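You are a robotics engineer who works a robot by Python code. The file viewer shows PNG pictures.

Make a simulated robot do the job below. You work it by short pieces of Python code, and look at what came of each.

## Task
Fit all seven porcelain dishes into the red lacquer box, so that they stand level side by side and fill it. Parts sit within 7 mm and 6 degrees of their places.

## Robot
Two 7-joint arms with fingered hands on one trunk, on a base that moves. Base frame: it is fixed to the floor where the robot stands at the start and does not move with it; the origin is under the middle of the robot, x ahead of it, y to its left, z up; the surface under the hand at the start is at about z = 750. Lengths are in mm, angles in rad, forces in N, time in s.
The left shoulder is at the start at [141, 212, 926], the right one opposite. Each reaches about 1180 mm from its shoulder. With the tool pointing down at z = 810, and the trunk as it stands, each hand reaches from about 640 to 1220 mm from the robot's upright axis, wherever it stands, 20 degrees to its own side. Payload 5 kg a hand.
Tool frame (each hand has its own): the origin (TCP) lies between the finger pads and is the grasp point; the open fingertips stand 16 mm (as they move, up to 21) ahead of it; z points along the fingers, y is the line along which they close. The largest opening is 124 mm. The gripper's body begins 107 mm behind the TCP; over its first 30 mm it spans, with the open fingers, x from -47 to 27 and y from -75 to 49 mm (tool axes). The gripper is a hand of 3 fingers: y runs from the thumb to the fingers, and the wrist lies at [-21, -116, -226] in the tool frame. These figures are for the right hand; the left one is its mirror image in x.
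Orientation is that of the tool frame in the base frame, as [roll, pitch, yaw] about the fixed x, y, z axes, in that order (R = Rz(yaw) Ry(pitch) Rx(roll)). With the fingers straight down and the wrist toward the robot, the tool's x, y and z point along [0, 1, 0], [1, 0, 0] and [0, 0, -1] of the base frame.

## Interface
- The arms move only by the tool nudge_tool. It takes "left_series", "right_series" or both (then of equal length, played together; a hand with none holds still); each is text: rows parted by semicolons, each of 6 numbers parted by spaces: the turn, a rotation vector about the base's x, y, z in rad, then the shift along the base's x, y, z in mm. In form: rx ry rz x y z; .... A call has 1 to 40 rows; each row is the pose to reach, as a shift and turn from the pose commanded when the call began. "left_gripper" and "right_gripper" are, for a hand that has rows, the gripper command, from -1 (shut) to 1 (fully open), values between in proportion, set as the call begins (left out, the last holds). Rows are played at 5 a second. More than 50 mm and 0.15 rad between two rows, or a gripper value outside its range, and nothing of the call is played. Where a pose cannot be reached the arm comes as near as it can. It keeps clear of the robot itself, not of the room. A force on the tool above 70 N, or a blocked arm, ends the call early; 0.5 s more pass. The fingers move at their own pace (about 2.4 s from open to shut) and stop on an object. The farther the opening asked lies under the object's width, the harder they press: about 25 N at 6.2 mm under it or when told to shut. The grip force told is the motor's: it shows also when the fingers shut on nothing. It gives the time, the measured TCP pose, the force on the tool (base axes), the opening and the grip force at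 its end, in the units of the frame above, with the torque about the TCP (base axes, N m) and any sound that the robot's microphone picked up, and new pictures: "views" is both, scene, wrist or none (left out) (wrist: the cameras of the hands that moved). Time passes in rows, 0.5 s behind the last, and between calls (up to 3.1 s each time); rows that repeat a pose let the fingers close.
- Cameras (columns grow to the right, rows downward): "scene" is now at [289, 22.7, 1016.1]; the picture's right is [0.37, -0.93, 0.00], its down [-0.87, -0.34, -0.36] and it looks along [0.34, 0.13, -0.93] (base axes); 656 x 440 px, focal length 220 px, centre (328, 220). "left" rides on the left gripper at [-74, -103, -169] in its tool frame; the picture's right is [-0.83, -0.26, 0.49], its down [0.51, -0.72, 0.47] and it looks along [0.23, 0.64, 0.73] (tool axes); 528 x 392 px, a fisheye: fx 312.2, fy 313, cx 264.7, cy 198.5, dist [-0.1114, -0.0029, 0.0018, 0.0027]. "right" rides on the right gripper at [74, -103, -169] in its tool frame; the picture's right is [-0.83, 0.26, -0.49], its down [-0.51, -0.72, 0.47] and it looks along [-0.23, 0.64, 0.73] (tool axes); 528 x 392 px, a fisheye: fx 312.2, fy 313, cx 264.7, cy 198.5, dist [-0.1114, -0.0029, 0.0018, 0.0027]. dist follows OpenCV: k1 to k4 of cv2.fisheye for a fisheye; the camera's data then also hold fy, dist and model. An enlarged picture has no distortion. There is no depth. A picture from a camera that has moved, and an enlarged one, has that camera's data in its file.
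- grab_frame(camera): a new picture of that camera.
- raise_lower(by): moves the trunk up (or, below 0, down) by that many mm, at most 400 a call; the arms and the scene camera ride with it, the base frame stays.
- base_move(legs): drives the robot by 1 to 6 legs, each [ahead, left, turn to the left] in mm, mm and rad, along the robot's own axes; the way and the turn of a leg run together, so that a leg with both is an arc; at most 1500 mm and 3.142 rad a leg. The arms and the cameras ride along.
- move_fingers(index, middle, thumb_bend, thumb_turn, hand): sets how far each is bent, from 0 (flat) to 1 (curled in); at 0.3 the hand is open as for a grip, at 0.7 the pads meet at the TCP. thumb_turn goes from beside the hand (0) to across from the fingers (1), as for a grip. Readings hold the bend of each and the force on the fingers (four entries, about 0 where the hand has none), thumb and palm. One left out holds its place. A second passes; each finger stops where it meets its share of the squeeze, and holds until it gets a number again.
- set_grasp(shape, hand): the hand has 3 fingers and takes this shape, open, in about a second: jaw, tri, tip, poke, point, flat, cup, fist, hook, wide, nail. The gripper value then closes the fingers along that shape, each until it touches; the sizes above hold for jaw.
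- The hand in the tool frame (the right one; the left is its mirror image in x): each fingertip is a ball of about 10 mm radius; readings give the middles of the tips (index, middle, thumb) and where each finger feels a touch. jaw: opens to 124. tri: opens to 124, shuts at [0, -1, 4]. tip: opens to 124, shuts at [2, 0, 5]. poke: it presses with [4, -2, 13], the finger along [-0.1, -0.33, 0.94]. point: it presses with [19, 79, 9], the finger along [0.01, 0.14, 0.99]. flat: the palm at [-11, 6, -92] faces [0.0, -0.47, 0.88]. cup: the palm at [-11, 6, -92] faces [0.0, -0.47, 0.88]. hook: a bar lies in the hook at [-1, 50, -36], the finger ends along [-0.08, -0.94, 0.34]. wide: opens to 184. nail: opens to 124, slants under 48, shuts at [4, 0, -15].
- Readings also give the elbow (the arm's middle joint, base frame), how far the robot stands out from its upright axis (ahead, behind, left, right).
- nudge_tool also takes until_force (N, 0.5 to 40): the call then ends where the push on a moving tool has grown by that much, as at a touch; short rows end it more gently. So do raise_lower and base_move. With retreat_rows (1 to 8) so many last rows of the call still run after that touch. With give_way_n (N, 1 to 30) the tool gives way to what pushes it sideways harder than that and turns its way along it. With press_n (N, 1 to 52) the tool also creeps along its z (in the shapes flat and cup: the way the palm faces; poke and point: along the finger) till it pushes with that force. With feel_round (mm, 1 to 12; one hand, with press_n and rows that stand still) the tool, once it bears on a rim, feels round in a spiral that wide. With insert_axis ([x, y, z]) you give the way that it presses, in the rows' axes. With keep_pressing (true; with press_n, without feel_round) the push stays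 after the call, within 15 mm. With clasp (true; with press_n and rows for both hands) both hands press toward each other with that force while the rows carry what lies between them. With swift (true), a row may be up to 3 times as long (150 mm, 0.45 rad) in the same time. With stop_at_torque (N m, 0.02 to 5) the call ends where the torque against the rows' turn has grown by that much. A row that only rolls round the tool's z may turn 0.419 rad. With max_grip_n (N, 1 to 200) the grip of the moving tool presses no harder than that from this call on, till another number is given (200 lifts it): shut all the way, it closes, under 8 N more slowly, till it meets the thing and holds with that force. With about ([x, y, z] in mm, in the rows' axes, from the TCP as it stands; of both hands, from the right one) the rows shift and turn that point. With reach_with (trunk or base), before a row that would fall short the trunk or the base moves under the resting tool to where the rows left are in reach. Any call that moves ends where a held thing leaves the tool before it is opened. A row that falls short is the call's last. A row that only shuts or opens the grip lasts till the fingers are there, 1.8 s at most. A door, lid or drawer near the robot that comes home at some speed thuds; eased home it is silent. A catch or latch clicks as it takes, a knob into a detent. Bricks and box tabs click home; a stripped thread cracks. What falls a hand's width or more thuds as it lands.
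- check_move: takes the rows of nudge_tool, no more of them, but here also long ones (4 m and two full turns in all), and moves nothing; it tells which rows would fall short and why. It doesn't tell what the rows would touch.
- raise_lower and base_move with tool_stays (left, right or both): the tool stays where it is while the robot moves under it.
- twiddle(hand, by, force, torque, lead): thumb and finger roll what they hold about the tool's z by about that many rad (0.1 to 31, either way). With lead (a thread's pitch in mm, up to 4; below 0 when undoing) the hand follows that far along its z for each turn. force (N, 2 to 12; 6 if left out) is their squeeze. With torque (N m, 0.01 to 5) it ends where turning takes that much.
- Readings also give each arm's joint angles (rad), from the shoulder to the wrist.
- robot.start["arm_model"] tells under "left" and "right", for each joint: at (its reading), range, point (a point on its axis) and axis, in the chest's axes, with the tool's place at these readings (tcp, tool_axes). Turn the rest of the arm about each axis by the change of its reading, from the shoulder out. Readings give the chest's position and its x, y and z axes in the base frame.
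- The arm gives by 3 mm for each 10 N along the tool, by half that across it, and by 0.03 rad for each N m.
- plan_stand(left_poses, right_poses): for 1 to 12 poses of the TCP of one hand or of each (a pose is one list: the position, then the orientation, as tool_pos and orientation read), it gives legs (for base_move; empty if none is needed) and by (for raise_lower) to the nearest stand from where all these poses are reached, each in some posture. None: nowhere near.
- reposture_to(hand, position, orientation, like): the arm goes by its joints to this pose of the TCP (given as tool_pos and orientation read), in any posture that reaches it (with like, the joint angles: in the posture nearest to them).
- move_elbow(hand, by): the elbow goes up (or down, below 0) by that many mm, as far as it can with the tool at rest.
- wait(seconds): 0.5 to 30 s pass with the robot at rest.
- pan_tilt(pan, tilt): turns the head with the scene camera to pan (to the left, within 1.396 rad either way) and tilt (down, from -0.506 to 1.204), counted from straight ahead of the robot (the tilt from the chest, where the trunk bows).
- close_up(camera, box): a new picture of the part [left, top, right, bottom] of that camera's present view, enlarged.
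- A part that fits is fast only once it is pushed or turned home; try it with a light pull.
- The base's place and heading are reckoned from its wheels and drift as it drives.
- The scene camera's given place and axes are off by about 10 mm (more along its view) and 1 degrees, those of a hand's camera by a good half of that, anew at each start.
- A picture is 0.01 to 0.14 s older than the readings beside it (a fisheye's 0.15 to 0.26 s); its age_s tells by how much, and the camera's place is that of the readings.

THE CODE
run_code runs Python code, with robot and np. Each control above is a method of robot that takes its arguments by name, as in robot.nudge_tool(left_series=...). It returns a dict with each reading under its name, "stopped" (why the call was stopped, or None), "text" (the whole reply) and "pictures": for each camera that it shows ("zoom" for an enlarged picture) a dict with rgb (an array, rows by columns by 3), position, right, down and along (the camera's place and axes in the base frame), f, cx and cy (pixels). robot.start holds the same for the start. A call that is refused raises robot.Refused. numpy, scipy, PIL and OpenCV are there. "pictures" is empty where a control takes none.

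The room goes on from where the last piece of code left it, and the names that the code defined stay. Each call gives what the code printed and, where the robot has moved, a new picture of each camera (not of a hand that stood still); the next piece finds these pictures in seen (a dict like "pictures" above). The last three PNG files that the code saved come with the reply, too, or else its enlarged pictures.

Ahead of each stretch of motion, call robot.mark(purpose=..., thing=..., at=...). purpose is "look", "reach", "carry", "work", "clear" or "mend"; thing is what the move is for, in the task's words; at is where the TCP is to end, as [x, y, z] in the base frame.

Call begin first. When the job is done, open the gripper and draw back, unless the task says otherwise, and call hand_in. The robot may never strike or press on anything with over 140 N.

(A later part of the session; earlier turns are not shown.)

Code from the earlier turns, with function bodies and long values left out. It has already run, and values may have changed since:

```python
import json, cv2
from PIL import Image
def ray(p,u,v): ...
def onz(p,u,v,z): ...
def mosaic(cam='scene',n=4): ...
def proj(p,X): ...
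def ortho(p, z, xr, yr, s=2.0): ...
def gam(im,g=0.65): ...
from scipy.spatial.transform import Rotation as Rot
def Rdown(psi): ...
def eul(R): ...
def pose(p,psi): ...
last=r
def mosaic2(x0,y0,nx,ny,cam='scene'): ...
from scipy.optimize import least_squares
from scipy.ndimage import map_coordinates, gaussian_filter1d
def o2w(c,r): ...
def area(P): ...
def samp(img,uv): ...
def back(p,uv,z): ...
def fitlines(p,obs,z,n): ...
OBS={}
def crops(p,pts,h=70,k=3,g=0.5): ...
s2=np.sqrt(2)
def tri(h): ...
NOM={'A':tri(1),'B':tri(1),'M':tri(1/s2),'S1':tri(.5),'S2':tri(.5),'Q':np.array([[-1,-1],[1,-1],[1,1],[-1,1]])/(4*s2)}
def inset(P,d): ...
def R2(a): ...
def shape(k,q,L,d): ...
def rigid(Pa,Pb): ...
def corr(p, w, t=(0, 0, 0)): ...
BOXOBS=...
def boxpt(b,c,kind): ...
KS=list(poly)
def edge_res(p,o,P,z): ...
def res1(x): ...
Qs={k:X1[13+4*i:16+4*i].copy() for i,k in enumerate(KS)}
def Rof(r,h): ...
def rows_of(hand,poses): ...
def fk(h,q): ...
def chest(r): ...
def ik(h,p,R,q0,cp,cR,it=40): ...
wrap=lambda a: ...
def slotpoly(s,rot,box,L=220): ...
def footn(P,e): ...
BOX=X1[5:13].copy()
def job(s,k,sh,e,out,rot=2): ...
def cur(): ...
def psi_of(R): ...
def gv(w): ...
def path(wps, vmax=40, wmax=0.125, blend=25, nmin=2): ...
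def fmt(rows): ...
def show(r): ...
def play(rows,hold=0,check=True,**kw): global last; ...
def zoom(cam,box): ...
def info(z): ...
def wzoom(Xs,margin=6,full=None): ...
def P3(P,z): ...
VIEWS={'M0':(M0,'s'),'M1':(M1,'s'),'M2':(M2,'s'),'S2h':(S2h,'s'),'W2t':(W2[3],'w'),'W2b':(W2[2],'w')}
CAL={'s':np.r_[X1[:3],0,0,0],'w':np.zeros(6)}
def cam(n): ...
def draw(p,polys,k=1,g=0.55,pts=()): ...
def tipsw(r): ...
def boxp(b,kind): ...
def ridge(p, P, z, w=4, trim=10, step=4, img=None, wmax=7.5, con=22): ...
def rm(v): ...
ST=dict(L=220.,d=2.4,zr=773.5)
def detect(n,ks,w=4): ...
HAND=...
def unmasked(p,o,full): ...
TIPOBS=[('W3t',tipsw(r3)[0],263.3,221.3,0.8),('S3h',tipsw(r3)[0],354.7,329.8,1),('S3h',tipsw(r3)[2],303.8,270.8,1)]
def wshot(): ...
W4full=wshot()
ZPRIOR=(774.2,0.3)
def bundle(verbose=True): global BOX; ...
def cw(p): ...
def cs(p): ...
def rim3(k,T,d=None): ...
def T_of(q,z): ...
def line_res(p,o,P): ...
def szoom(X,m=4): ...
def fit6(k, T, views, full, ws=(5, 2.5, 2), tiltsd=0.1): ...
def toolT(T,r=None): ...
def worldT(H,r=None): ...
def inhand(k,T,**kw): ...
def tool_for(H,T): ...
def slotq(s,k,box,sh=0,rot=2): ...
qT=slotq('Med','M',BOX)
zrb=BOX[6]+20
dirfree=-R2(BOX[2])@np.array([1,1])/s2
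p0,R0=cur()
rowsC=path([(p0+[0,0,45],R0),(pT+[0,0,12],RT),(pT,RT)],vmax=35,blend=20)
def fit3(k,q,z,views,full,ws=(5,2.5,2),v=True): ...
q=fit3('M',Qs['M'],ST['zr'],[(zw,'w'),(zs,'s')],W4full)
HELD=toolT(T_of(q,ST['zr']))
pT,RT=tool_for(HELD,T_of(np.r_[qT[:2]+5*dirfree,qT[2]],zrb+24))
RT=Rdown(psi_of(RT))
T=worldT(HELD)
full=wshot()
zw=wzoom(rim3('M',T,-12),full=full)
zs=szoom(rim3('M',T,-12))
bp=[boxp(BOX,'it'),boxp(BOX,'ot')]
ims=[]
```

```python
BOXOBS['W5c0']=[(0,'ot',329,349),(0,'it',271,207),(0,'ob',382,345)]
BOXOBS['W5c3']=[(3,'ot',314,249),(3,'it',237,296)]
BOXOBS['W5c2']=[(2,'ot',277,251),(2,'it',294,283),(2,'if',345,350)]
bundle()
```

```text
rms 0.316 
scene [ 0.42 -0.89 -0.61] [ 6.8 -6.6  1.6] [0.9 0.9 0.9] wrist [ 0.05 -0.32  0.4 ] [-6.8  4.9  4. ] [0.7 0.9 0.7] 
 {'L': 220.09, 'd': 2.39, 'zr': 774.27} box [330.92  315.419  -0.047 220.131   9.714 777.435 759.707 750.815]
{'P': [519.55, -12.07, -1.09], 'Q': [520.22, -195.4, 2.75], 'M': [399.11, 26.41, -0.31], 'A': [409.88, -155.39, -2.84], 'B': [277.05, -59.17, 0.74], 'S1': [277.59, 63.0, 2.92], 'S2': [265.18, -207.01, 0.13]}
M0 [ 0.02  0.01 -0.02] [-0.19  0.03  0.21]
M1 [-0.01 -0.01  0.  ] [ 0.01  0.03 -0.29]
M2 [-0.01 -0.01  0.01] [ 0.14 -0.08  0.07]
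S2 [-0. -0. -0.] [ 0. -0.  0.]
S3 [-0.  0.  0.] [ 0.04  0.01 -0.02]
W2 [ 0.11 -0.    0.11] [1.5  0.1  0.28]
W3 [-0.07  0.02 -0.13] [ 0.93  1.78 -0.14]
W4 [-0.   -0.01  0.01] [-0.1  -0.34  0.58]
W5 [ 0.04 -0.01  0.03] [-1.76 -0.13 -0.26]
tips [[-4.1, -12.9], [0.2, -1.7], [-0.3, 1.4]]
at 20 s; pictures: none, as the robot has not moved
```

```python
def virt(tiles,xr,yr,z,s=4.0):
    c=tiles[0]['position']; h=c[2]-z; W=int((yr[1]-yr[0])*s); H=int((xr[1]-xr[0])*s)
    v=dict(position=c,right=np.array([0,-1.,0]),down=np.array([-1.,0,0]),along=np.array([0,0,-1.]),f=h*s,cx=(yr[1]-c[1])*s,cy=(xr[1]-c[0])*s)
    U,V=np.meshgrid(np.arange(W)+.5,np.arange(H)+.5); X=np.stack([xr[1]-V/s,yr[1]-U/s,np.full(U.shape,z)],-1)
    acc=np.zeros((H,W,3)); ws=np.zeros((H,W))
    for t in tiles:
        uv=proj(t,X).astype(np.float32); hh,ww=t['rgb'].shape[:2]
        d=np.minimum(np.minimum(uv[...,0],ww-uv[...,0]),np.minimum(uv[...,1],hh-uv[...,1])); d[((X-c)@t['along'])<10]=0
        w=np.clip(d/25,0,1)**2*t['f']**4
        acc+=cv2.remap(t['rgb'],uv[...,0]-.5,uv[...,1]-.5,cv2.INTER_CUBIC,borderMode=cv2.BORDER_REPLICATE)*w[...,None]; ws+=w
    v['rgb']=(acc/np.maximum(ws,1e-6)[...,None]).astype(np.uint8); v['ok']=ws>0; v['X']=X
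    return v
def wview(xr,yr,z,step=112):
    full=cw(wshot()); G=np.array([(x,y,z) for x in np.linspace(*xr,15) for y in np.linspace(*yr,15)]); uv=proj(full,G)
    ok=(uv[:,0]>0)&(uv[:,0]<528)&(uv[:,1]>0)&(uv[:,1]<392)&np.array([cv2.pointPolygonTest(HAND,(float(a),float(b)),True)<6 for a,b in uv]); uv=uv[ok]
    lo=np.maximum(uv.min(0)-10,0); hi=np.minimum(uv.max(0)+10,[528,392]); n=np.ceil((hi-lo)/step).astype(int); d=(hi-lo)/n; tiles=[]
    for i in range(n[0]):
        for j in range(n[1]):
            a=lo+d*[i,j]; b=a+d
            if ((uv>a-8)&(uv<b+8)).all(1).any(): tiles.append(cw(zoom('left',[*np.maximum(a-5,0),*np.minimum(b+5,[528,392])])))
    v=virt(tiles,xr,yr,z); uv=proj(full,v['X']).astype(np.float32)
    m=np.zeros((392,528),np.uint8); cv2.fillPoly(m,[HAND.astype(np.int32)],1)
    v['ok']&=cv2.remap(m,uv[...,0],uv[...,1],cv2.INTER_NEAREST)==0; del v['X']; return v
def hull(p,X):
    m=np.zeros(p['rgb'].shape[:2],np.uint8); cv2.fillConvexPoly(m,cv2.convexHull(np.clip(proj(p,X),-3e4,3e4).astype(np.int32)),1); return m>0
def sview(xr,yr,z,hand=True):
    sc=cs(robot.grab_frame(camera='scene')['pictures']['scene']); uv=proj(sc,np.array([(x,y,z) for x in xr for y in yr]))
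    lo,hi=uv.min(0),uv.max(0); n=np.ceil((hi-lo)/[102,66]).astype(int); d=(hi-lo)/n; tiles=[]
    for i in range(n[0]):
        for j in range(n[1]):
            c=lo+d*[i+.5,j+.5]; tiles.append(cs(zoom('scene',[c[0]-55,c[1]-37,c[0]+55,c[1]+37])))
    v=virt(tiles,xr,yr,z); del v['X']
    if hand:
        p0,R=cur()
        for B in ([(-20,28),(-22,24),(-15,12)],[(-22,34),(-45,50),(-100,-15)],[(-28,42),(-85,45),(-160,-85)]):
            v['ok']&=~hull(v,np.array([(a,b,c) for a in B[0] for b in B[1] for c in B[2]])@R.T+p0)
    return v
def keep(o,ok):
    if len(o)==0: return o
    return o[ok[np.clip(o[:,2].astype(int),0,ok.shape[0]-1),np.clip(o[:,1].astype(int),0,ok.shape[1]-1)]]
def boxedges(p,b,w=3,lab=None):
    out={}
    for kind in('it','ot'):
        P=boxp(b,kind); res=[]
        for e in range(4):
            a,c=P[e],P[(e+1)%4]; L=np.linalg.norm(c-a); t=(c-a)/L; n=np.array([-t[1],t[0],0])  # outward
            facing=(p['position']-a)@n*(1 if kind=='ot' else -1)
            if facing>-8: continue
            o=np.arange(-w-1,w+1.01,0.1)
            for s in np.arange(14,L-14,4):
                uv=proj(p,a+t*(s+np.linspace(-2,2,7))[:,None,None]+o[None,:,None]*n)
                pr=np.stack([samp(lab[...,j],uv).mean(0) for j in range(3)],-1)
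                if np.isnan(pr).any(): continue
                g=np.linalg.norm(gaussian_filter1d(pr,3.5,axis=0,order=1),axis=1)*10; i=np.argmax(g[10:-10])+10
                if i in(10,len(o)-11) or g[i]<6: continue
                q=proj(p,a+t*s+o[i]*n); res.append((e,q[0],q[1],g[i]))
        out[kind]=np.array(res).reshape(-1,4)
    return out
PLACED={}; ZRB=BOX[6]+20
def measure(k=None,T=None,wrist=True,tiltsd=0.03,name='c.png',ws=(5,2.5,1.5),views=None):
    global BOX,LASTV,ZRB
    xr=(BOX[0]-140,BOX[0]+140); yr=(BOX[1]-140,BOX[1]+140)
    V=views or ([sview(xr,yr,780)]+([wview(xr,yr,780)] if wrist else [])); LASTV=V
    G=[gam(v['rgb'],0.7) for v in V]
    IM=[g.min(2).astype(float) for g in G]; LAB=[cv2.cvtColor(g,cv2.COLOR_RGB2LAB).astype(float)*[.6,2,2] for g in G]
    pk=list(PLACED); npk=len(pk); x=np.zeros(22+3*npk)
    def un(x):
        C=[corr(v,x[6*i:6*i+3],x[6*i+3:6*i+6]) for i,v in enumerate(V)]
        b=BOX.copy(); b[:3]+=x[12:15]
        TT=(T[0]+x[15:18],Rot.from_rotvec(x[18:21]).as_matrix()@T[1]) if k else None
        return C,b,TT,{n:T_of(PLACED[n]+x[22+3*i:25+3*i],ZRB+x[21]) for i,n in enumerate(pk)}
    for w in ws:
        C,b,TT,PL=un(x); ob=[]
        for i,p in enumerate(C):
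            ok=V[i]['ok'].copy()
            if k:
                ob.append((i,'held',keep(ridge(p,rim3(k,TT),0,w=w,step=3,trim=8,img=IM[i],con=15),ok)))
                R_=rim3(k,TT,-1.5); ok&=~hull(p,np.vstack([R_,R_-20*TT[1][:,2]]))
            for kind,o in boxedges(p,b,w,LAB[i]).items(): ob.append((i,kind,keep(o,ok)))
            for n in pk: ob.append((i,n,keep(ridge2(p,rim3(n,PL[n]),min(w,3),IM[i]),ok)))
        ob=[o for o in ob if len(o[2])]
        def res(x):
            C,b,TT,PL=un(x); r=[]
            for i,n,o in ob:
                P=rim3(k,TT) if n=='held' else boxp(b,n) if n in('it','ot') else rim3(n,PL[n])
                r.append(line_res(C[i],o,P)/(0.5 if n in('it','ot') else 0.35))
            pr=[x[0:3]/0.001,x[3:6]/0.4,x[6:9]/0.005,x[9:12]/1.5,x[12:14]/3,x[14:15]/0.02,x[15:17]/10,x[17:18]/3,x[18:20]/tiltsd,x[20:21]/0.1,x[21:22]/0.5,x[22:]/np.tile([5,5,.1],npk)]
            r=np.concatenate(r); r=np.sign(r)*np.sqrt(np.log1p(r**2))*0.6
            return np.concatenate([r]+pr)
        s=least_squares(res,x,x_scale='jac'); x=s.x
    C,BOX,TT,PL=un(x); sd=np.sqrt(np.diag(np.linalg.pinv(s.jac.T@s.jac)))
    for i,n in enumerate(pk): PLACED[n]=PLACED[n]+x[22+3*i:25+3*i]
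    ZRB+=x[21]
    print('n',[(i,n,len(o)) for i,n,o in ob]); print('cam d',x[3:6].round(1),np.degrees(x[6:9]).round(2),x[9:12].round(1),'box',BOX[:2].round(1),np.degrees(BOX[2]).round(2),'moved',x[12:14].round(1),'ZRB %.1f'%ZRB)
    for n in pk: print(' placed',n,dev(n,PLACED[n]))
    if k: print(' held',k,TT[0].round(1),'rpy',np.degrees(Rot.from_matrix(TT[1]).as_euler('xyz')).round(2),'sd',sd[15:18].round(2),np.degrees(sd[18:21]).round(2),'rim z',rim3(k,TT)[:,2].round(1),'dev',dev(k,q_of(TT)))
    ims=[]
    for i,p in enumerate(C):
        im=draw(p,[boxp(BOX,'it')],1,0.55)
        for j,n,o in ob:
            if j==i:
                for u,v in o[:,1:3]: cv2.circle(im,(int(u),int(v)),2,(255,0,0) if n=='held' else (0,255,0) if n in('it','ot') else (0,0,255),-1)
        ims.append(cv2.resize(im,None,fx=0.8,fy=0.8,interpolation=cv2.INTER_AREA))
    Image.fromarray(np.hstack(ims)).save(name)
    return TT
def ridge2(p,P,w,img): return ridge(p,P,0,w=w,step=3,trim=8,img=img,con=15,wmax=5)
def q_of(T):
    R=T[1]; return np.r_[T[0][:2],np.arctan2(R[1,0]-R[0,1],R[0,0]+R[1,1])]
SLOT={'M':('Med',0),'P':('Par',2),'S1':('Sb',0),'A':('L2',0),'B':('L1',0),'S2':('Sa',0),'Q':('Sq',2)}
def target(k,off=(0,0),dth=0):
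    q=slotq(SLOT[k][0],k,BOX,SLOT[k][1]); q[:2]+=R2(BOX[2])@np.array(off,float); q[2]+=dth; return q
def dev(k,q):
    t=target(k); return (R2(-BOX[2])@(q[:2]-t[:2])).round(1).tolist(),round(float(np.degrees(wrap(q[2]-t[2]))),2)
TT=measure('M',worldT(HELD))
```

```text
n [(0, 'held', 43), (0, 'it', 98), (0, 'ot', 53), (1, 'held', 61), (1, 'it', 49), (1, 'ot', 81)]
cam d [-0.2  0.   0.7] [-0.1   0.13  0.04] [ 2.3 -0.3 -1. ] box [330.1 314.3] -2.53 moved [-0.8 -1.1] ZRB 779.7
 held M [404.8 377.7 805.1] rpy [  0.18  -0.96 -47.33] sd [0.73 0.74 0.39] [0.57 0.49 0.2 ] rim z [805.2 803.8 806.2] dev ([-1.5, -6.7], 0.2)
at 20 s; pictures: c.png
```

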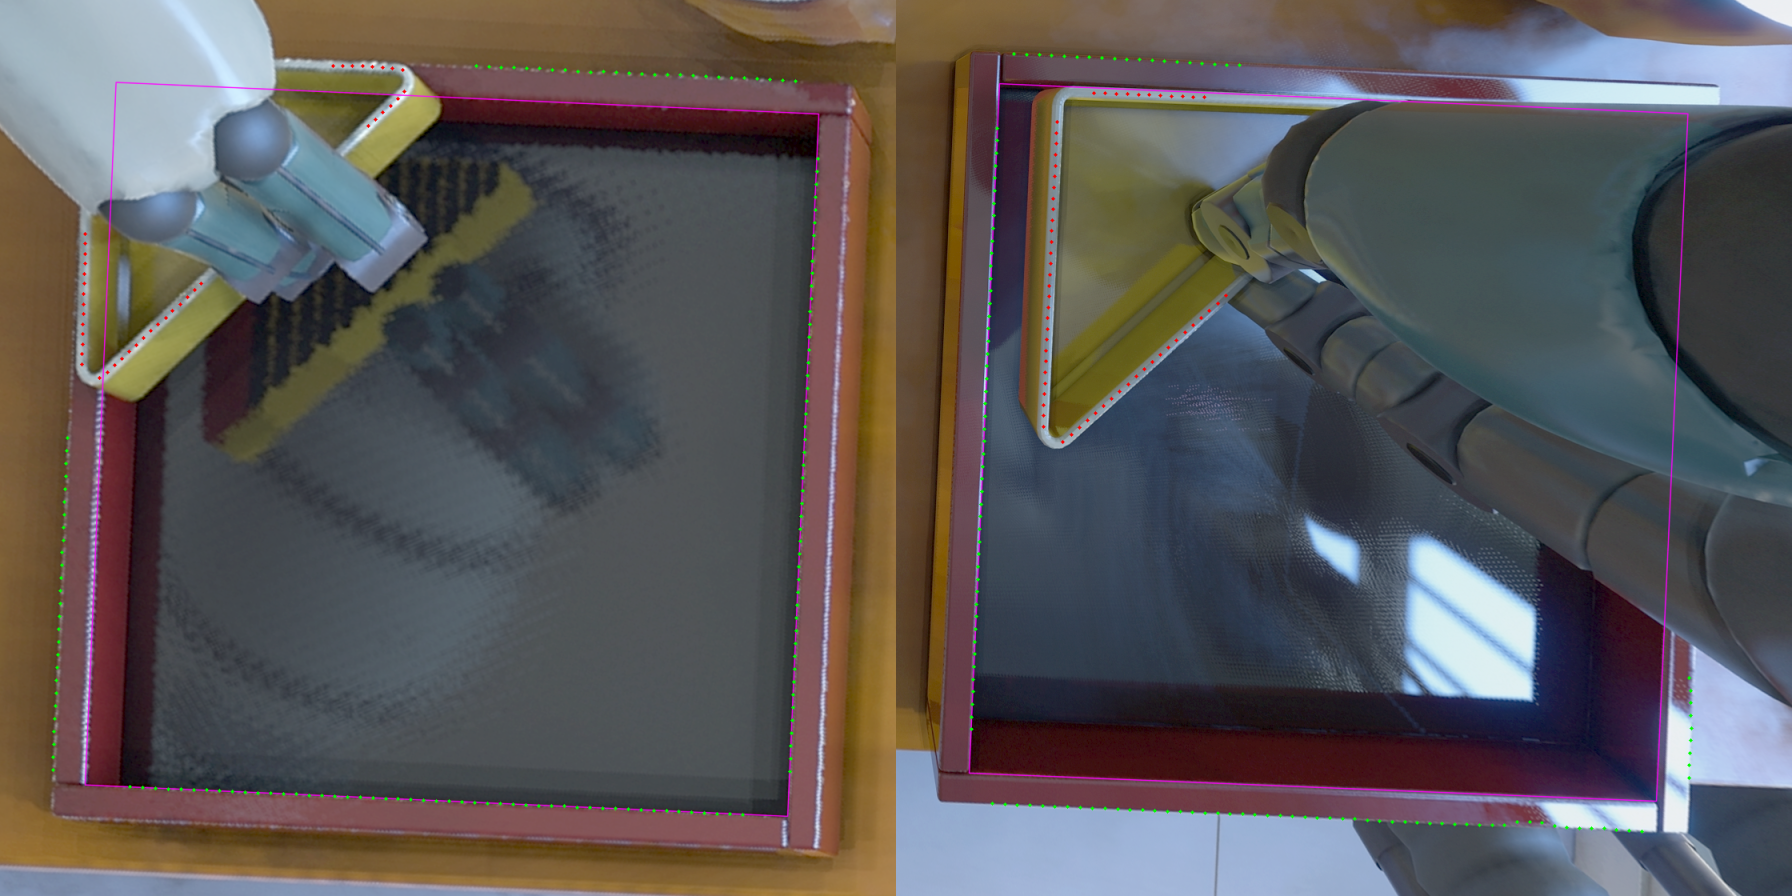

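```python
def row_to(TT,q,z,level=1.0):
    # the tool move that takes the held dish from its measured pose TT to (q,z)
    p0,R0=cur(); q0=q_of(TT)
    tilt=Rot.from_matrix(T_of(q0,0)[1]@TT[1].T).as_rotvec()*level
    D=Rot.from_euler('z',wrap(q[2]-q0[2]))*Rot.from_rotvec(tilt)
    return np.r_[D.as_rotvec(),np.r_[q[:2],z]+D.apply(p0-TT[0])-p0]
HELD=toolT(TT)
pl=[((-2.5,-4.5),21),((-2.5,-3),16),((-2.5,-2.5),11),((-2.3,-2.3),6.5),((-1.5,-1.5),3.5),((-0.4,-0.4),2.2),((0.2,0.2),1.5),((0.2,0.2),0.5),((0.2,0.2),-0.5),((0.2,0.2),-1.5),((0.2,0.2),-2.5)]
rows=[row_to(TT,target('M',o),ZRB+z,0.7) for o,z in pl]; print(np.round(rows[-1],3))
r=play(rows,until_force=3)
T2=measure('M',worldT(HELD))
```

```text
[  0.007   0.01   -0.003   1.911   6.863 -27.98 ]
t 22.8 stopped stopped in row 10 (left hand): the force on the tool changed by as much as was asked; the commanded pose now lies on the row's line, as far along as the tool got pos [399.0, 361.6, 781.0] psi -137.50 z-axis [-0.0106  0.0092 -0.9999] F [-0.7, -0.7, 0.4] M [0.0, 0.03, 0.02] 
  w 0.0 gf 25.2 tips [[-7.3, 9.0, 4.6], [14.8, 8.5, 5.0], [-0.4, -7.9, 3.9]] ff [17.0, 7.8, 0.0, 0.0, 24.4, 0.0] chest [16.3, 0.4, 1345.9] 
  q [1.101, 1.223, -1.428, 1.85, 1.822, -1.295, -1.937]
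  >> left_touch: [[-6.4, 1.5, 5.0], [14.5, 2.2, 4.0], [-0.7, -0.5, 3.5]]
  >> left joints allow a turn about the tool's z of: [1.745, -1.396]
  >> stopped in row 10 (left hand): the force on the tool changed by as much as was asked; the commanded pose now lies on the row's line, as far along as the tool got
n [(0, 'held', 42), (0, 'it', 98), (0, 'ot', 82), (1, 'held', 60), (1, 'it', 24), (1, 'ot', 72)]
cam d [-0.2 -0.   0.8] [0.05 0.01 0.06] [2.1 0.7 0.6] box [330.1 313.8] -2.57 moved [-0.  -0.5] ZRB 779.7
 held M [407.4 384.3 780.4] rpy [  0.9    0.06 -47.57] sd [0.73 0.71 0.47] [0.57 0.5  0.21] rim z [781.2 780.1 780. ] dev ([0.8, 0.6], -0.0)
at 23 s; pictures: scene, left, c.png
```

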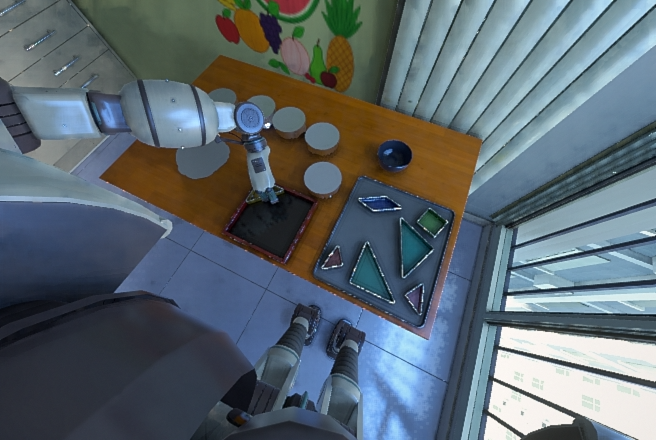

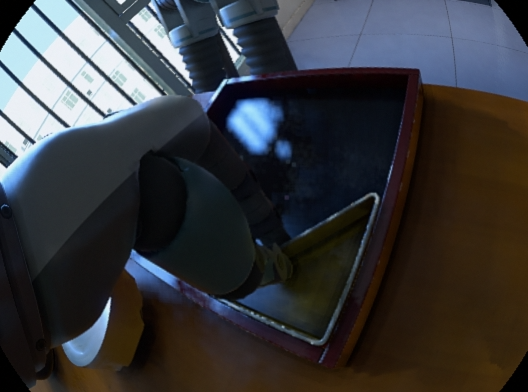

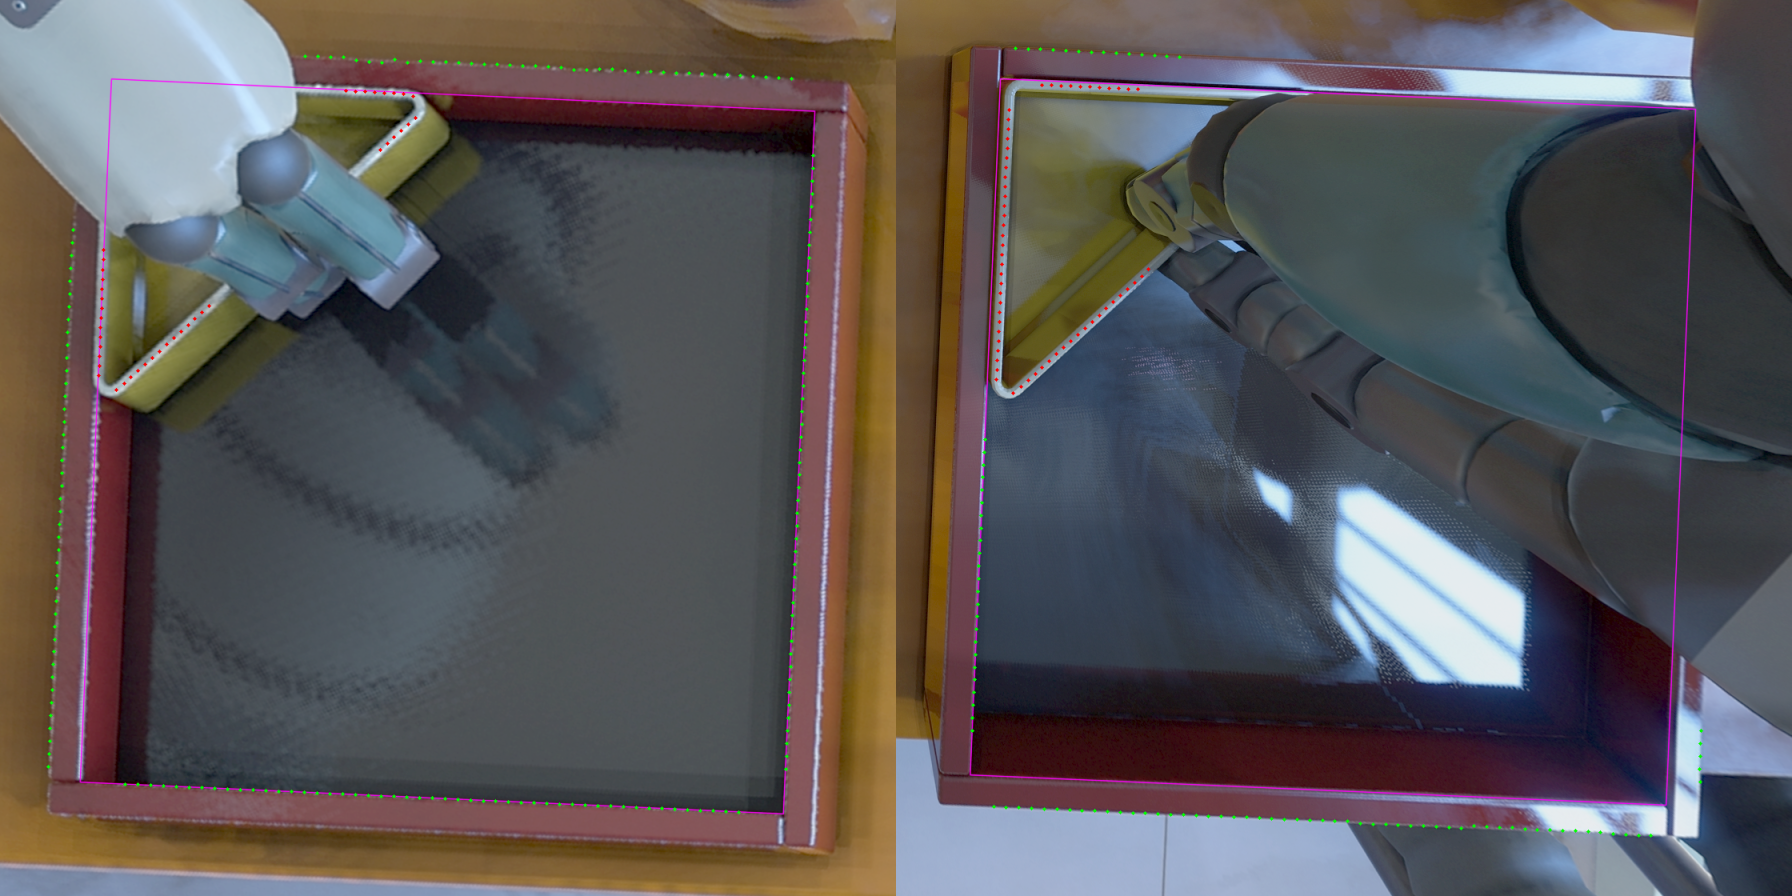

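```python
PLACED['M']=q_of(T2)
def grasp_of(k,e,out=0,off=0,sh=None):
    sh=SLOT[k][1] if sh is None else sh
    G=np.roll(shape(k,Qs[k],220,2.4),-sh,0); f,n=footn(G,e)
    pg=wrap(np.arctan2(n[1],n[0])+out*np.pi+np.radians(130))-np.radians(130); R=Rdown(pg)
    return f+off*R[:2,0]-0.3*R[:2,1],pg
def slerp(Ra,Rb,t): return (Rot.from_rotvec(Rot.from_matrix(Rb@Ra.T).as_rotvec()*t)).as_matrix()@Ra
ZG=774.4
gP,pg=grasp_of('P',3); print(gP,np.degrees(pg))
p0,R0=cur(); Rg=Rdown(pg)
robot.mark(purpose='clear',thing='medium triangle dish',at=(p0+[0,0,2]).round().tolist())
r=play([np.array([0,0,0,0,0,1.0])],left_gripper=gv(20))
p0,R0=cur()
robot.mark(purpose='reach',thing='parallelogram dish',at=np.r_[gP,ZG].round().tolist())
rows=path([(p0+[0,0,45],R0),([415,190,848],slerp(R0,Rg,.5)),(np.r_[gP,830],Rg),(np.r_[gP,ZG],Rg)],vmax=42,blend=25)
print((rows[:,3:]+p0).round())
r=play(rows)
```

```text
[497.53120058 -23.49251786] -152.58279118275553
t 23.5 stopped None pos [402.1, 361.8, 782.0] psi -137.50 z-axis [-0.0106  0.0092 -0.9999] F [-0.6, -0.3, -1.0] M [-0.01, 0.02, 0.0] 
  w 0.0 gf 0.1 tips [[-6.6, 10.7, 4.8], [15.1, 11.2, 5.2], [-0.1, -10.0, 3.5]] ff [1.1, 0.7, 0.0, 0.0, 0.6, 0.1] chest [16.2, 0.3, 1345.9] 
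  q [1.103, 1.223, -1.428, 1.848, 1.824, -1.297, -1.937]
  >> left_touch: [[-6.6, 3.1, 4.3], [16.0, 3.4, 4.6], [0.6, -0.4, 3.6]]
  >> left joints allow a turn about the tool's z of: [1.745, -1.396]
[[402. 362. 793.]
 [402. 359. 819.]
 [405. 324. 832.]
 [408. 285. 836.]
 [411. 247. 841.]
 [414. 209. 846.]
 [422. 171. 846.]
 [436. 135. 843.]
 [450.  99. 840.]
 [464.  63. 837.]
 [478.  27. 834.]
 [492.  -9. 830.]
 [498. -23. 803.]
 [498. -23. 782.]
 [498. -23. 774.]]
t 27.0 stopped None pos [495.2, -22.3, 773.4] psi -152.51 z-axis [-0.0042  0.0046 -1.    ] F [-0.1, 1.1, 3.8] M [0.08, -0.06, 0.03] 
  w 21.2 gf 0.1 tips [[-7.9, 19.8, 4.8], [16.0, 18.3, 4.2], [-0.1, -21.0, 3.4]] ff [0.0, 0.0, 0.0, 0.0, 3.3, 0.0] chest [16.3, -0.8, 1345.2] 
  q [1.241, 0.461, -1.484, 1.585, 1.688, -1.403, -1.627]
  >> left_touch: [-, -, [-5.4, -24.9, 15.8]]
  >> left joints allow a turn about the tool's z of: [2.094, -4.189]
at 27 s; pictures: scene, left
```

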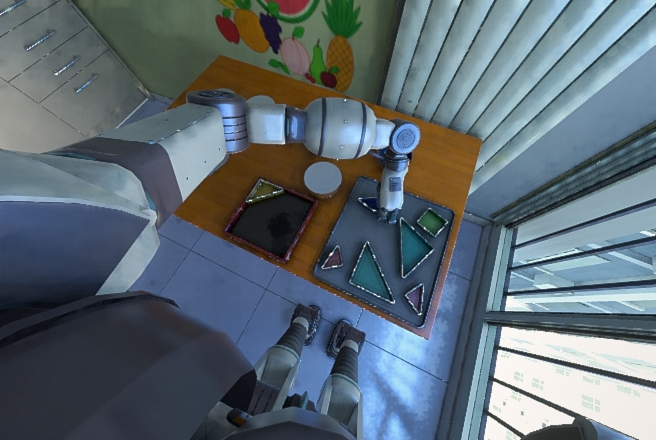

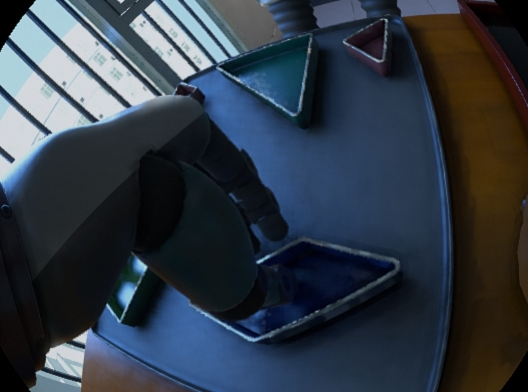

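```python
measure(wrist=False)
full=wshot(); zw=wzoom(rim3('P',T_of(Qs['P'],ST['zr']),-10),full=full)
q=fit3('P',Qs['P'],ST['zr'],[(zw,'w')],full); print(rim3('P',toolT(T_of(q,ST['zr']))).round(1))
```

```text
n [(0, 'it', 98), (0, 'ot', 106), (0, 'M', 101)]
cam d [-0.   0.   0.8] [ 0. -0. -0.] [-0.  0.  0.] box [330.  313.1] -2.61 moved [-0.1 -0.6] ZRB 779.7
 placed M ([1.0, 1.0], 0.04)
P fit3 n [[19, 1, 8, 28]] med 0.1 [520.5 -11.6] -62.51
[[-74.5 -52.4  -0.5]
 [-24.3  -2.2  -0.7]
 [ 78.9  -2.2  -1.3]
 [ 28.7 -52.4  -1.1]]
at 27 s; pictures: c.png
```

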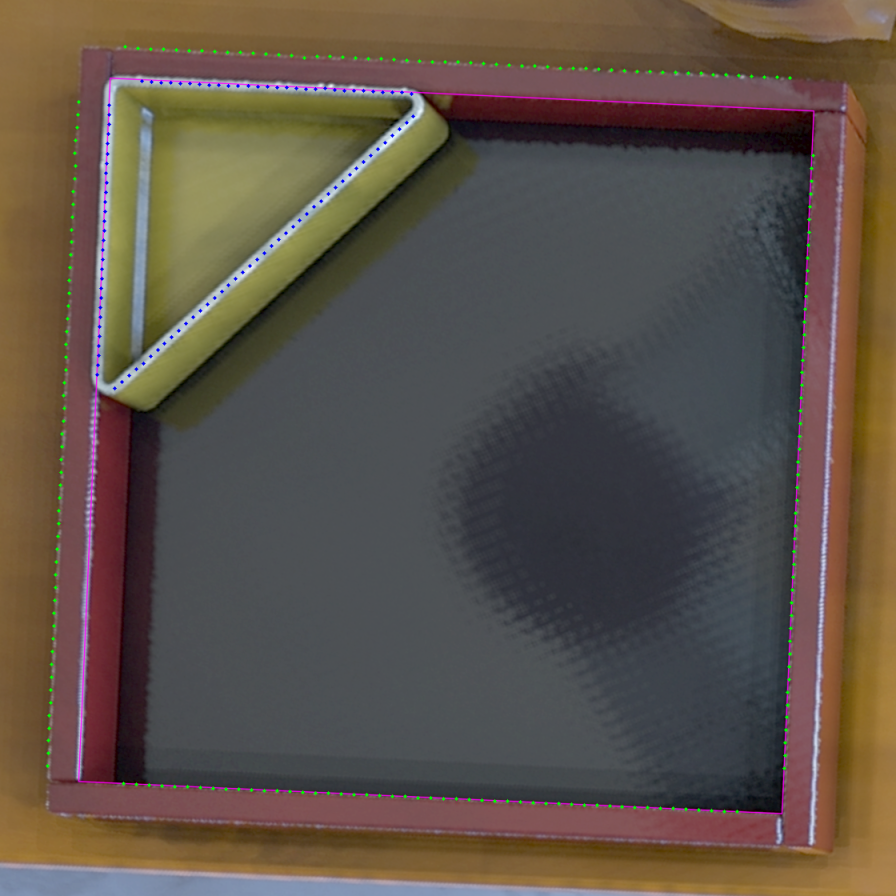

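```python
def pinch(k,dz=0.8,q=None):
    H=toolT(T_of(q,ST['zr'])); P=rim3(k,H); 
    e=np.argmin([abs(P[i,1])+abs(P[(i+1)%len(P),1]) for i in range(len(P))]); a,b=P[e],P[(e+1)%len(P)]
    y=a[1]+(b[1]-a[1])*(0-a[0])/(b[0]-a[0]); R=cur()[1]
    d=R[:,1]*(y-0.3)*0.8; print('wall y',y.round(1))
    r=play([np.r_[0,0,0,d[:2],dz]],hold=1,left_gripper=-1)
    full=wshot(); zw=wzoom(rim3(k,T_of(q,ST['zr']),-10),full=full)
    q=fit3(k,q,ST['zr'],[(zw,'w')],full); H=toolT(T_of(q,ST['zr'])); print(rim3(k,H).round(1)); return H
HELD=pinch('P',0.8,q)
assert last['left_gripper_force']>15 and min(last['left_finger forces'][0],last['left_finger forces'][1])>1.5
def hover_pose(k,off,h=25):
    pT,RT=tool_for(HELD,T_of(target(k,off),ZRB+h)); return pT,Rdown(psi_of(RT))
pT,RT=hover_pose('P',(-1.5,-4)); p0,R0=cur(); print(pT,np.degrees(psi_of(RT)))
rows=path([(p0+[0,0,55],R0),([390,170,846],slerp(R0,RT,.55)),(pT+[0,0,22],RT),(pT,RT)],vmax=38,blend=22)
print((rows[:,3:]+p0).round())
```

```text
wall y -2.2
t 27.8 stopped None pos [497.3, -22.4, 774.5] psi -152.51 z-axis [-0.0042  0.0046 -1.    ] F [1.4, 0.1, 1.7] M [0.02, -0.03, 0.0] 
  w 7.0 gf 0.0 tips [[-7.8, 12.3, 4.9], [16.3, 12.1, 5.3], [-0.1, -14.3, 4.3]] ff [0.0, 0.0, 0.0, 0.0, 1.6, 0.0] chest [16.4, -0.4, 1345.1] 
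  q [1.243, 0.461, -1.482, 1.581, 1.689, -1.407, -1.63]
  >> left_touch: [-, -, [-5.2, -20.1, 17.1]]
  >> left joints allow a turn about the tool's z of: [2.094, -4.189]
P fit3 n [[19, 1, 5, 28]] med 0.04 [518.4 -10.6] -62.58
[[-77.4 -49.3   0.6]
 [-27.3   0.9   0.4]
 [ 75.9   1.1  -0.2]
 [ 25.8 -49.2  -0. ]]
Traceback (most recent call last):
  File "code36", line 11, in <module>
    assert last['left_gripper_force']>15 and min(last['left_finger forces'][0],last['left_finger forces'][1])>1.5
           ^^^^^^^^^^^^^^^^^^^^^^^^^^^^^^^^^^^^^^^^^^^^^^^^^^^^^^^^^^^^^^^^^^^^^^^^^^^^^^^^^^^^^^^^^^^^^^^^^^^^^^
AssertionError
at 28 s; pictures: scene, left, 188_zoom.png
```

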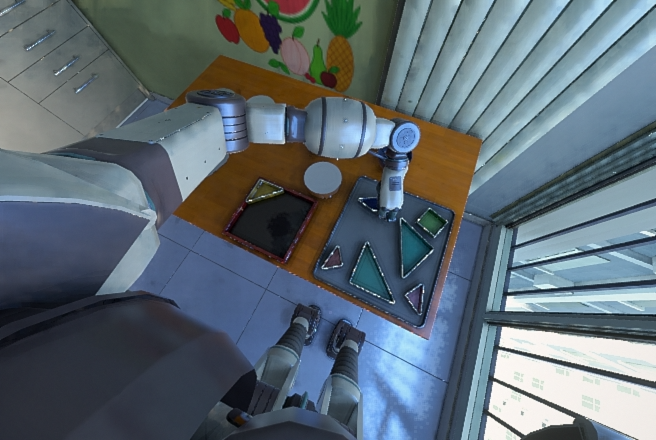

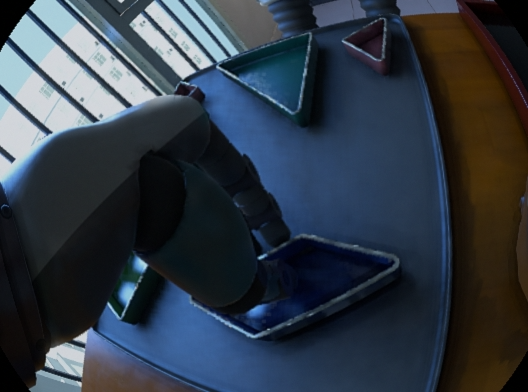

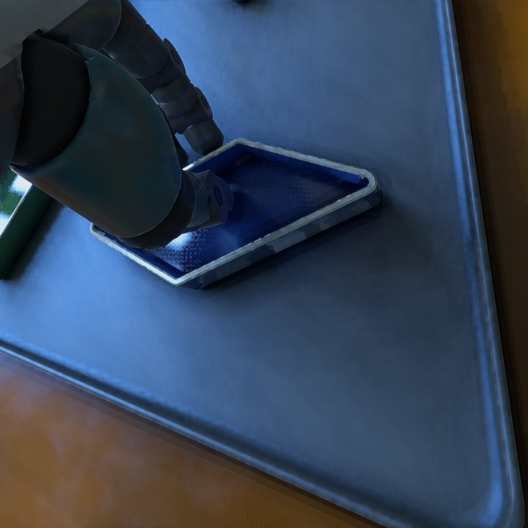

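```python
def grip(g,**kw): return play([np.zeros(6)],check=False,left_gripper=g,**kw)
def held_on_tray(k,q):
    full=wshot(); zw=wzoom(rim3(k,T_of(q,ST['zr']),-10),full=full)
    q=fit3(k,q,ST['zr'],[(zw,'w')],full); H=toolT(T_of(q,ST['zr'])); print(rim3(k,H).round(1)); return H
r=grip(-1); HELD=held_on_tray('P',q)
def hover_pose(k,off,h=25):
    pT,RT=tool_for(HELD,T_of(target(k,off),ZRB+h)); return pT,Rdown(psi_of(RT))
pT,RT=hover_pose('P',(-1.5,-4)); p0,R0=cur(); print(pT,np.degrees(psi_of(RT)))
rows=path([(p0+[0,0,55],R0),([390,170,846],slerp(R0,RT,.55)),(pT+[0,0,22],RT),(pT,RT)],vmax=38,blend=22)
print((rows[:,3:]+p0).round())
```

```text
t 28.5 stopped None pos [496.9, -22.5, 774.4] psi -152.51 z-axis [-0.0051  0.0041 -1.    ] F [-1.2, 0.3, 0.9] M [0.01, 0.03, 0.01] 
  w 0.0 gf 25.4 tips [[-8.6, 6.8, 5.0], [16.0, 7.1, 4.9], [-0.3, -11.1, 2.8]] ff [12.3, 5.2, 0.0, 0.1, 16.9, 0.0] chest [16.6, -0.4, 1345.1] 
  q [1.243, 0.461, -1.482, 1.583, 1.689, -1.407, -1.63]
  >> left_mean force: [-0.19, -0.3, 2.1]
  >> left_touch: [[-8.0, 0.3, 4.7], [15.8, -0.5, 4.9], [0.4, -3.4, 3.9]]
  >> right_mean force: [-0.13, 0.55, 0.2]
  >> left joints allow a turn about the tool's z of: [2.094, -4.189]
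P fit3 n [[19, 1, 6, 30]] med 0.04 [519.  -10.2] -62.28
[[-77.5 -50.    0.5]
 [-27.1  -0.    0.3]
 [ 76.1  -0.4  -0.3]
 [ 25.7 -50.4  -0.2]]
[304.03714177 367.62708715 804.79919362] -92.8378769699328
[[497. -22. 785.]
 [497. -22. 810.]
 [485.  -1. 831.]
 [467.  31. 834.]
 [449.  63. 837.]
 [431.  96. 840.]
 [413. 128. 842.]
 [395. 160. 845.]
 [380. 194. 844.]
 [365. 228. 840.]
 [350. 262. 837.]
 [335. 296. 834.]
 [321. 329. 831.]
 [308. 359. 827.]
 [304. 368. 812.]
 [304. 368. 805.]]
at 28 s; pictures: scene, left, 192_zoom.png
```

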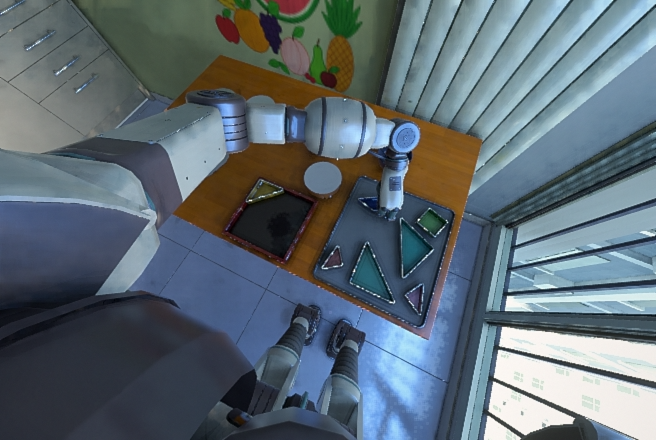

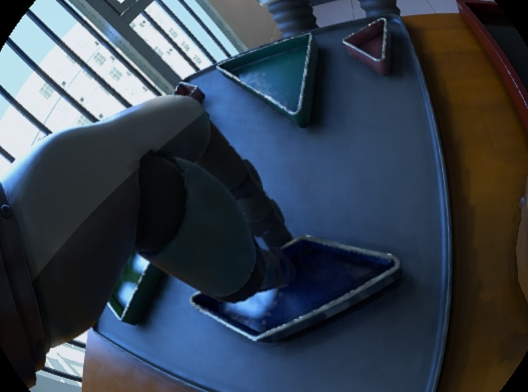

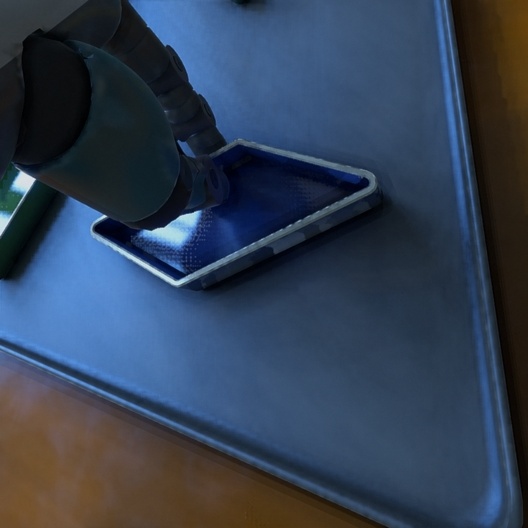

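```python
robot.mark(purpose='carry',thing='parallelogram dish',at=(pT+[1.5,4,-25]).round().tolist())
r=play(rows,hold=1)
TT=measure('P',worldT(HELD))
```

```text
t 32.3 stopped None pos [304.7, 369.4, 805.9] psi -92.81 z-axis [ 0.0031  0.0014 -1.    ] F [0.2, -0.1, -1.5] M [-0.05, 0.02, 0.03] 
  w 0.0 gf 25.4 tips [[-8.7, 6.0, 5.1], [15.6, 7.1, 5.6], [-1.3, -10.0, 2.7]] ff [17.0, 8.3, 0.0, 0.0, 25.2, 0.0] chest [15.9, -0.5, 1345.6] 
  q [0.846, 1.567, -1.386, 2.135, 1.916, -0.656, -1.506]
  >> left_touch: [[-8.9, 0.0, 5.4], [16.4, -0.1, 3.9], [-1.2, -2.3, 2.8]]
  >> left joints allow a turn about the tool's z of: [2.793, -0.524]
n [(0, 'held', 39), (0, 'it', 98), (0, 'ot', 59), (0, 'M', 58), (1, 'held', 55), (1, 'it', 49), (1, 'ot', 102), (1, 'M', 84)]
cam d [-0.1 -0.   0.7] [-0.14  0.01 -0.08] [1.7 0.3 1.8] box [329.8 314.1] -2.57 moved [-0.2  1. ] ZRB 779.9
 placed M ([1.1, 1.1], 0.01)
 held P [306.6 394.1 805.6] rpy [ 1.21 -0.7  -4.25] sd [0.71 0.69 0.36] [0.64 0.38 0.19] rim z [805.2 804.7 806.  806.4] dev ([0.8, -3.6], -1.67)
at 32 s; pictures: scene, left, c.png
```

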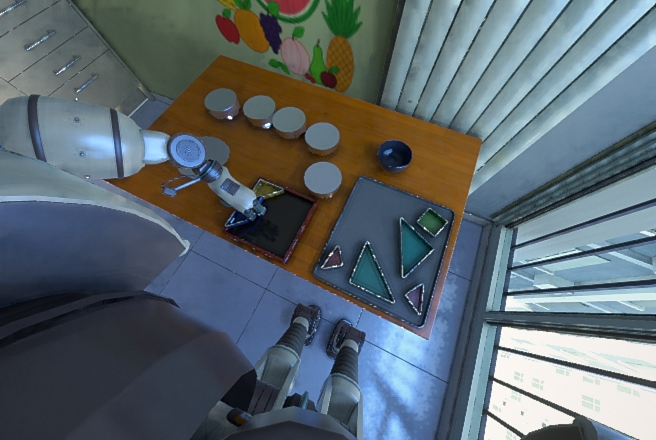

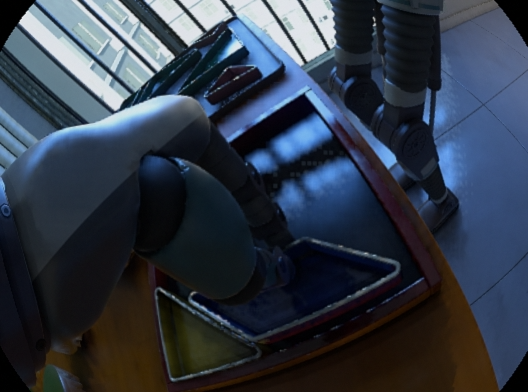

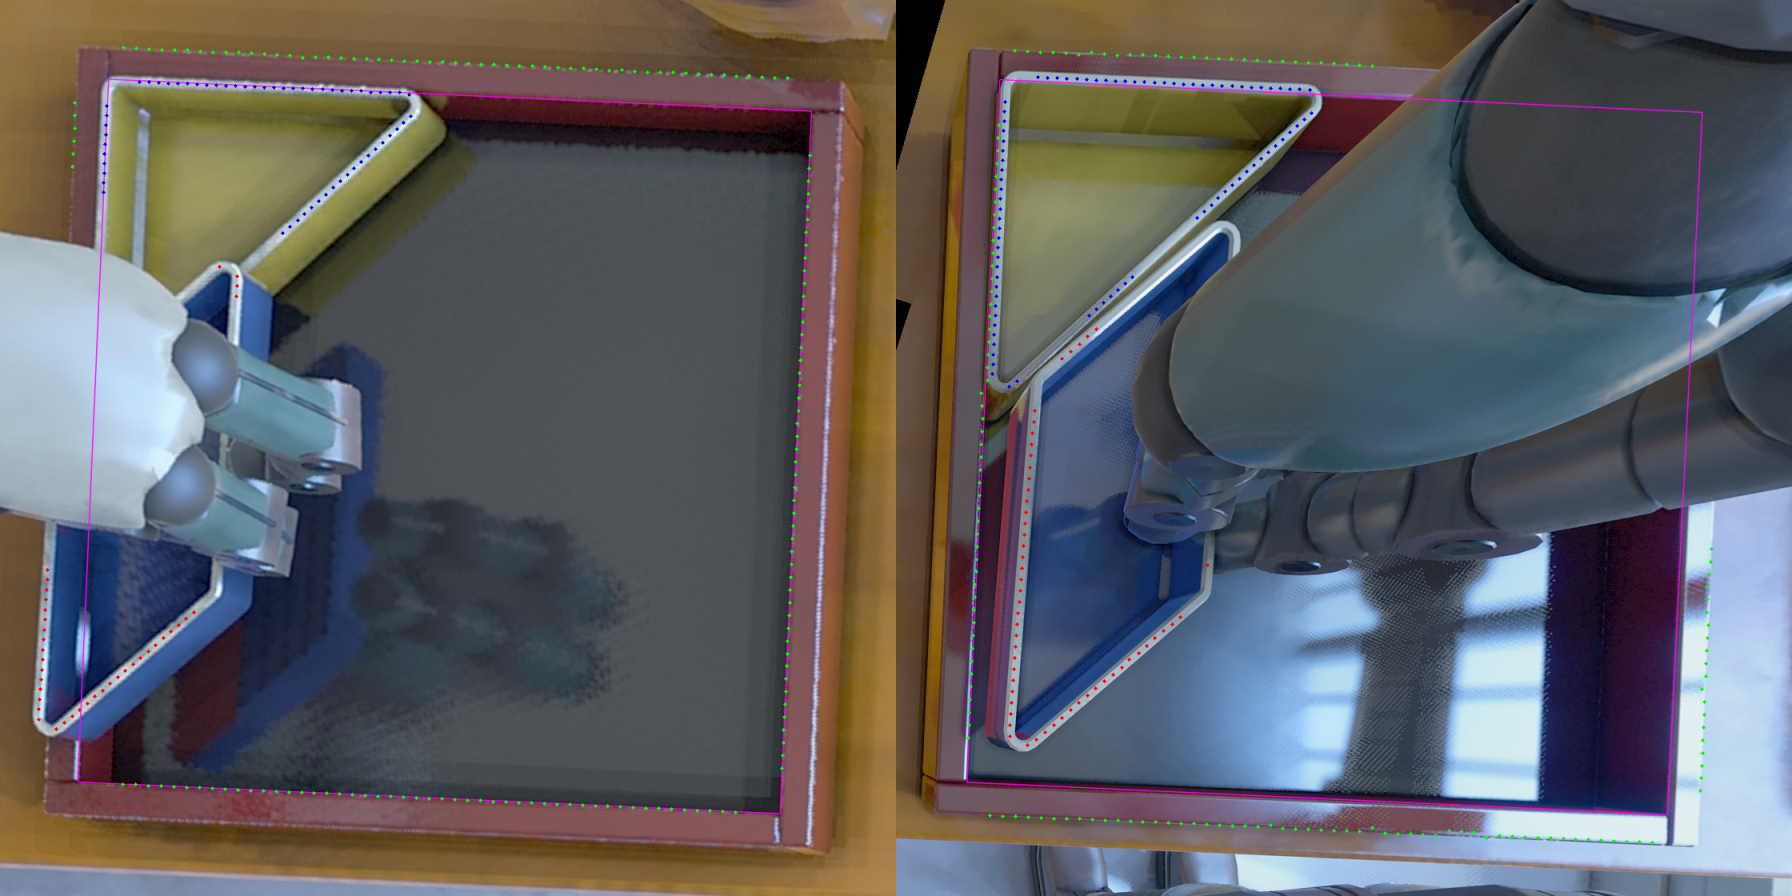

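```python
def lower(k,TT,fin,app,level=0.7,force=3,over=2.5):
    global HELD
    HELD=toolT(TT); fin=np.array(fin,float); app=np.array(app,float); h=TT[0][2]-ZRB
    pl=[(1,h-3.5),(1,17),(1,12),(0.95,7.5),(0.7,4.2),(0.25,2.5),(0,1.5)]+[(0,z) for z in np.arange(0.5,-over-.01,-1)]
    rows=[row_to(TT,target(k,fin+a*(app-fin)),ZRB+z,level) for a,z in pl]
    r=play(rows,until_force=force)
    return measure(k,worldT(HELD))
T2=lower('P',TT,(1.8,0.5),(0,-3))
```

```text
t 34.9 stopped stopped in row 10 (left hand): the force on the tool changed by as much as was asked; the commanded pose now lies on the row's line, as far along as the tool got pos [307.7, 371.9, 780.6] psi -91.03 z-axis [-0.0032 -0.0085 -1.    ] F [-0.1, 0.3, 0.5] M [-0.01, 0.04, 0.0] 
  w 0.0 gf 24.7 tips [[-8.7, 6.0, 5.1], [15.6, 7.1, 5.6], [-1.3, -10.0, 2.7]] ff [17.1, 8.3, 0.0, 0.0, 25.4, 0.0] chest [16.2, -0.5, 1345.6] 
  q [0.82, 1.536, -1.396, 2.082, 1.951, -0.621, -1.543]
  >> left_touch: [[-9.1, -0.4, 4.9], [16.0, -0.3, 3.9], [-0.7, -2.7, 3.4]]
  >> left joints allow a turn about the tool's z of: [2.618, -0.524]
  >> stopped in row 10 (left hand): the force on the tool changed by as much as was asked; the commanded pose now lies on the row's line, as far along as the tool got
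n [(0, 'held', 37), (0, 'it', 98), (0, 'ot', 76), (0, 'M', 63), (1, 'held', 55), (1, 'it', 23), (1, 'ot', 102), (1, 'M', 92)]
cam d [-0.   0.   0.7] [-0.14  0.2   0.19] [ 0.6 -0.6  0.3] box [329.8 313.8] -2.6 moved [ 0.1 -0.3] ZRB 779.8
 placed M ([1.1, 1.3], -0.05)
 held P [308.1 397.4 779.8] rpy [ 0.29 -0.14 -2.67] sd [0.71 0.69 0.39] [0.62 0.4  0.18] rim z [779.7 779.6 779.8 780. ] dev ([2.0, -0.0], -0.07)
at 35 s; pictures: scene, left, c.png
```

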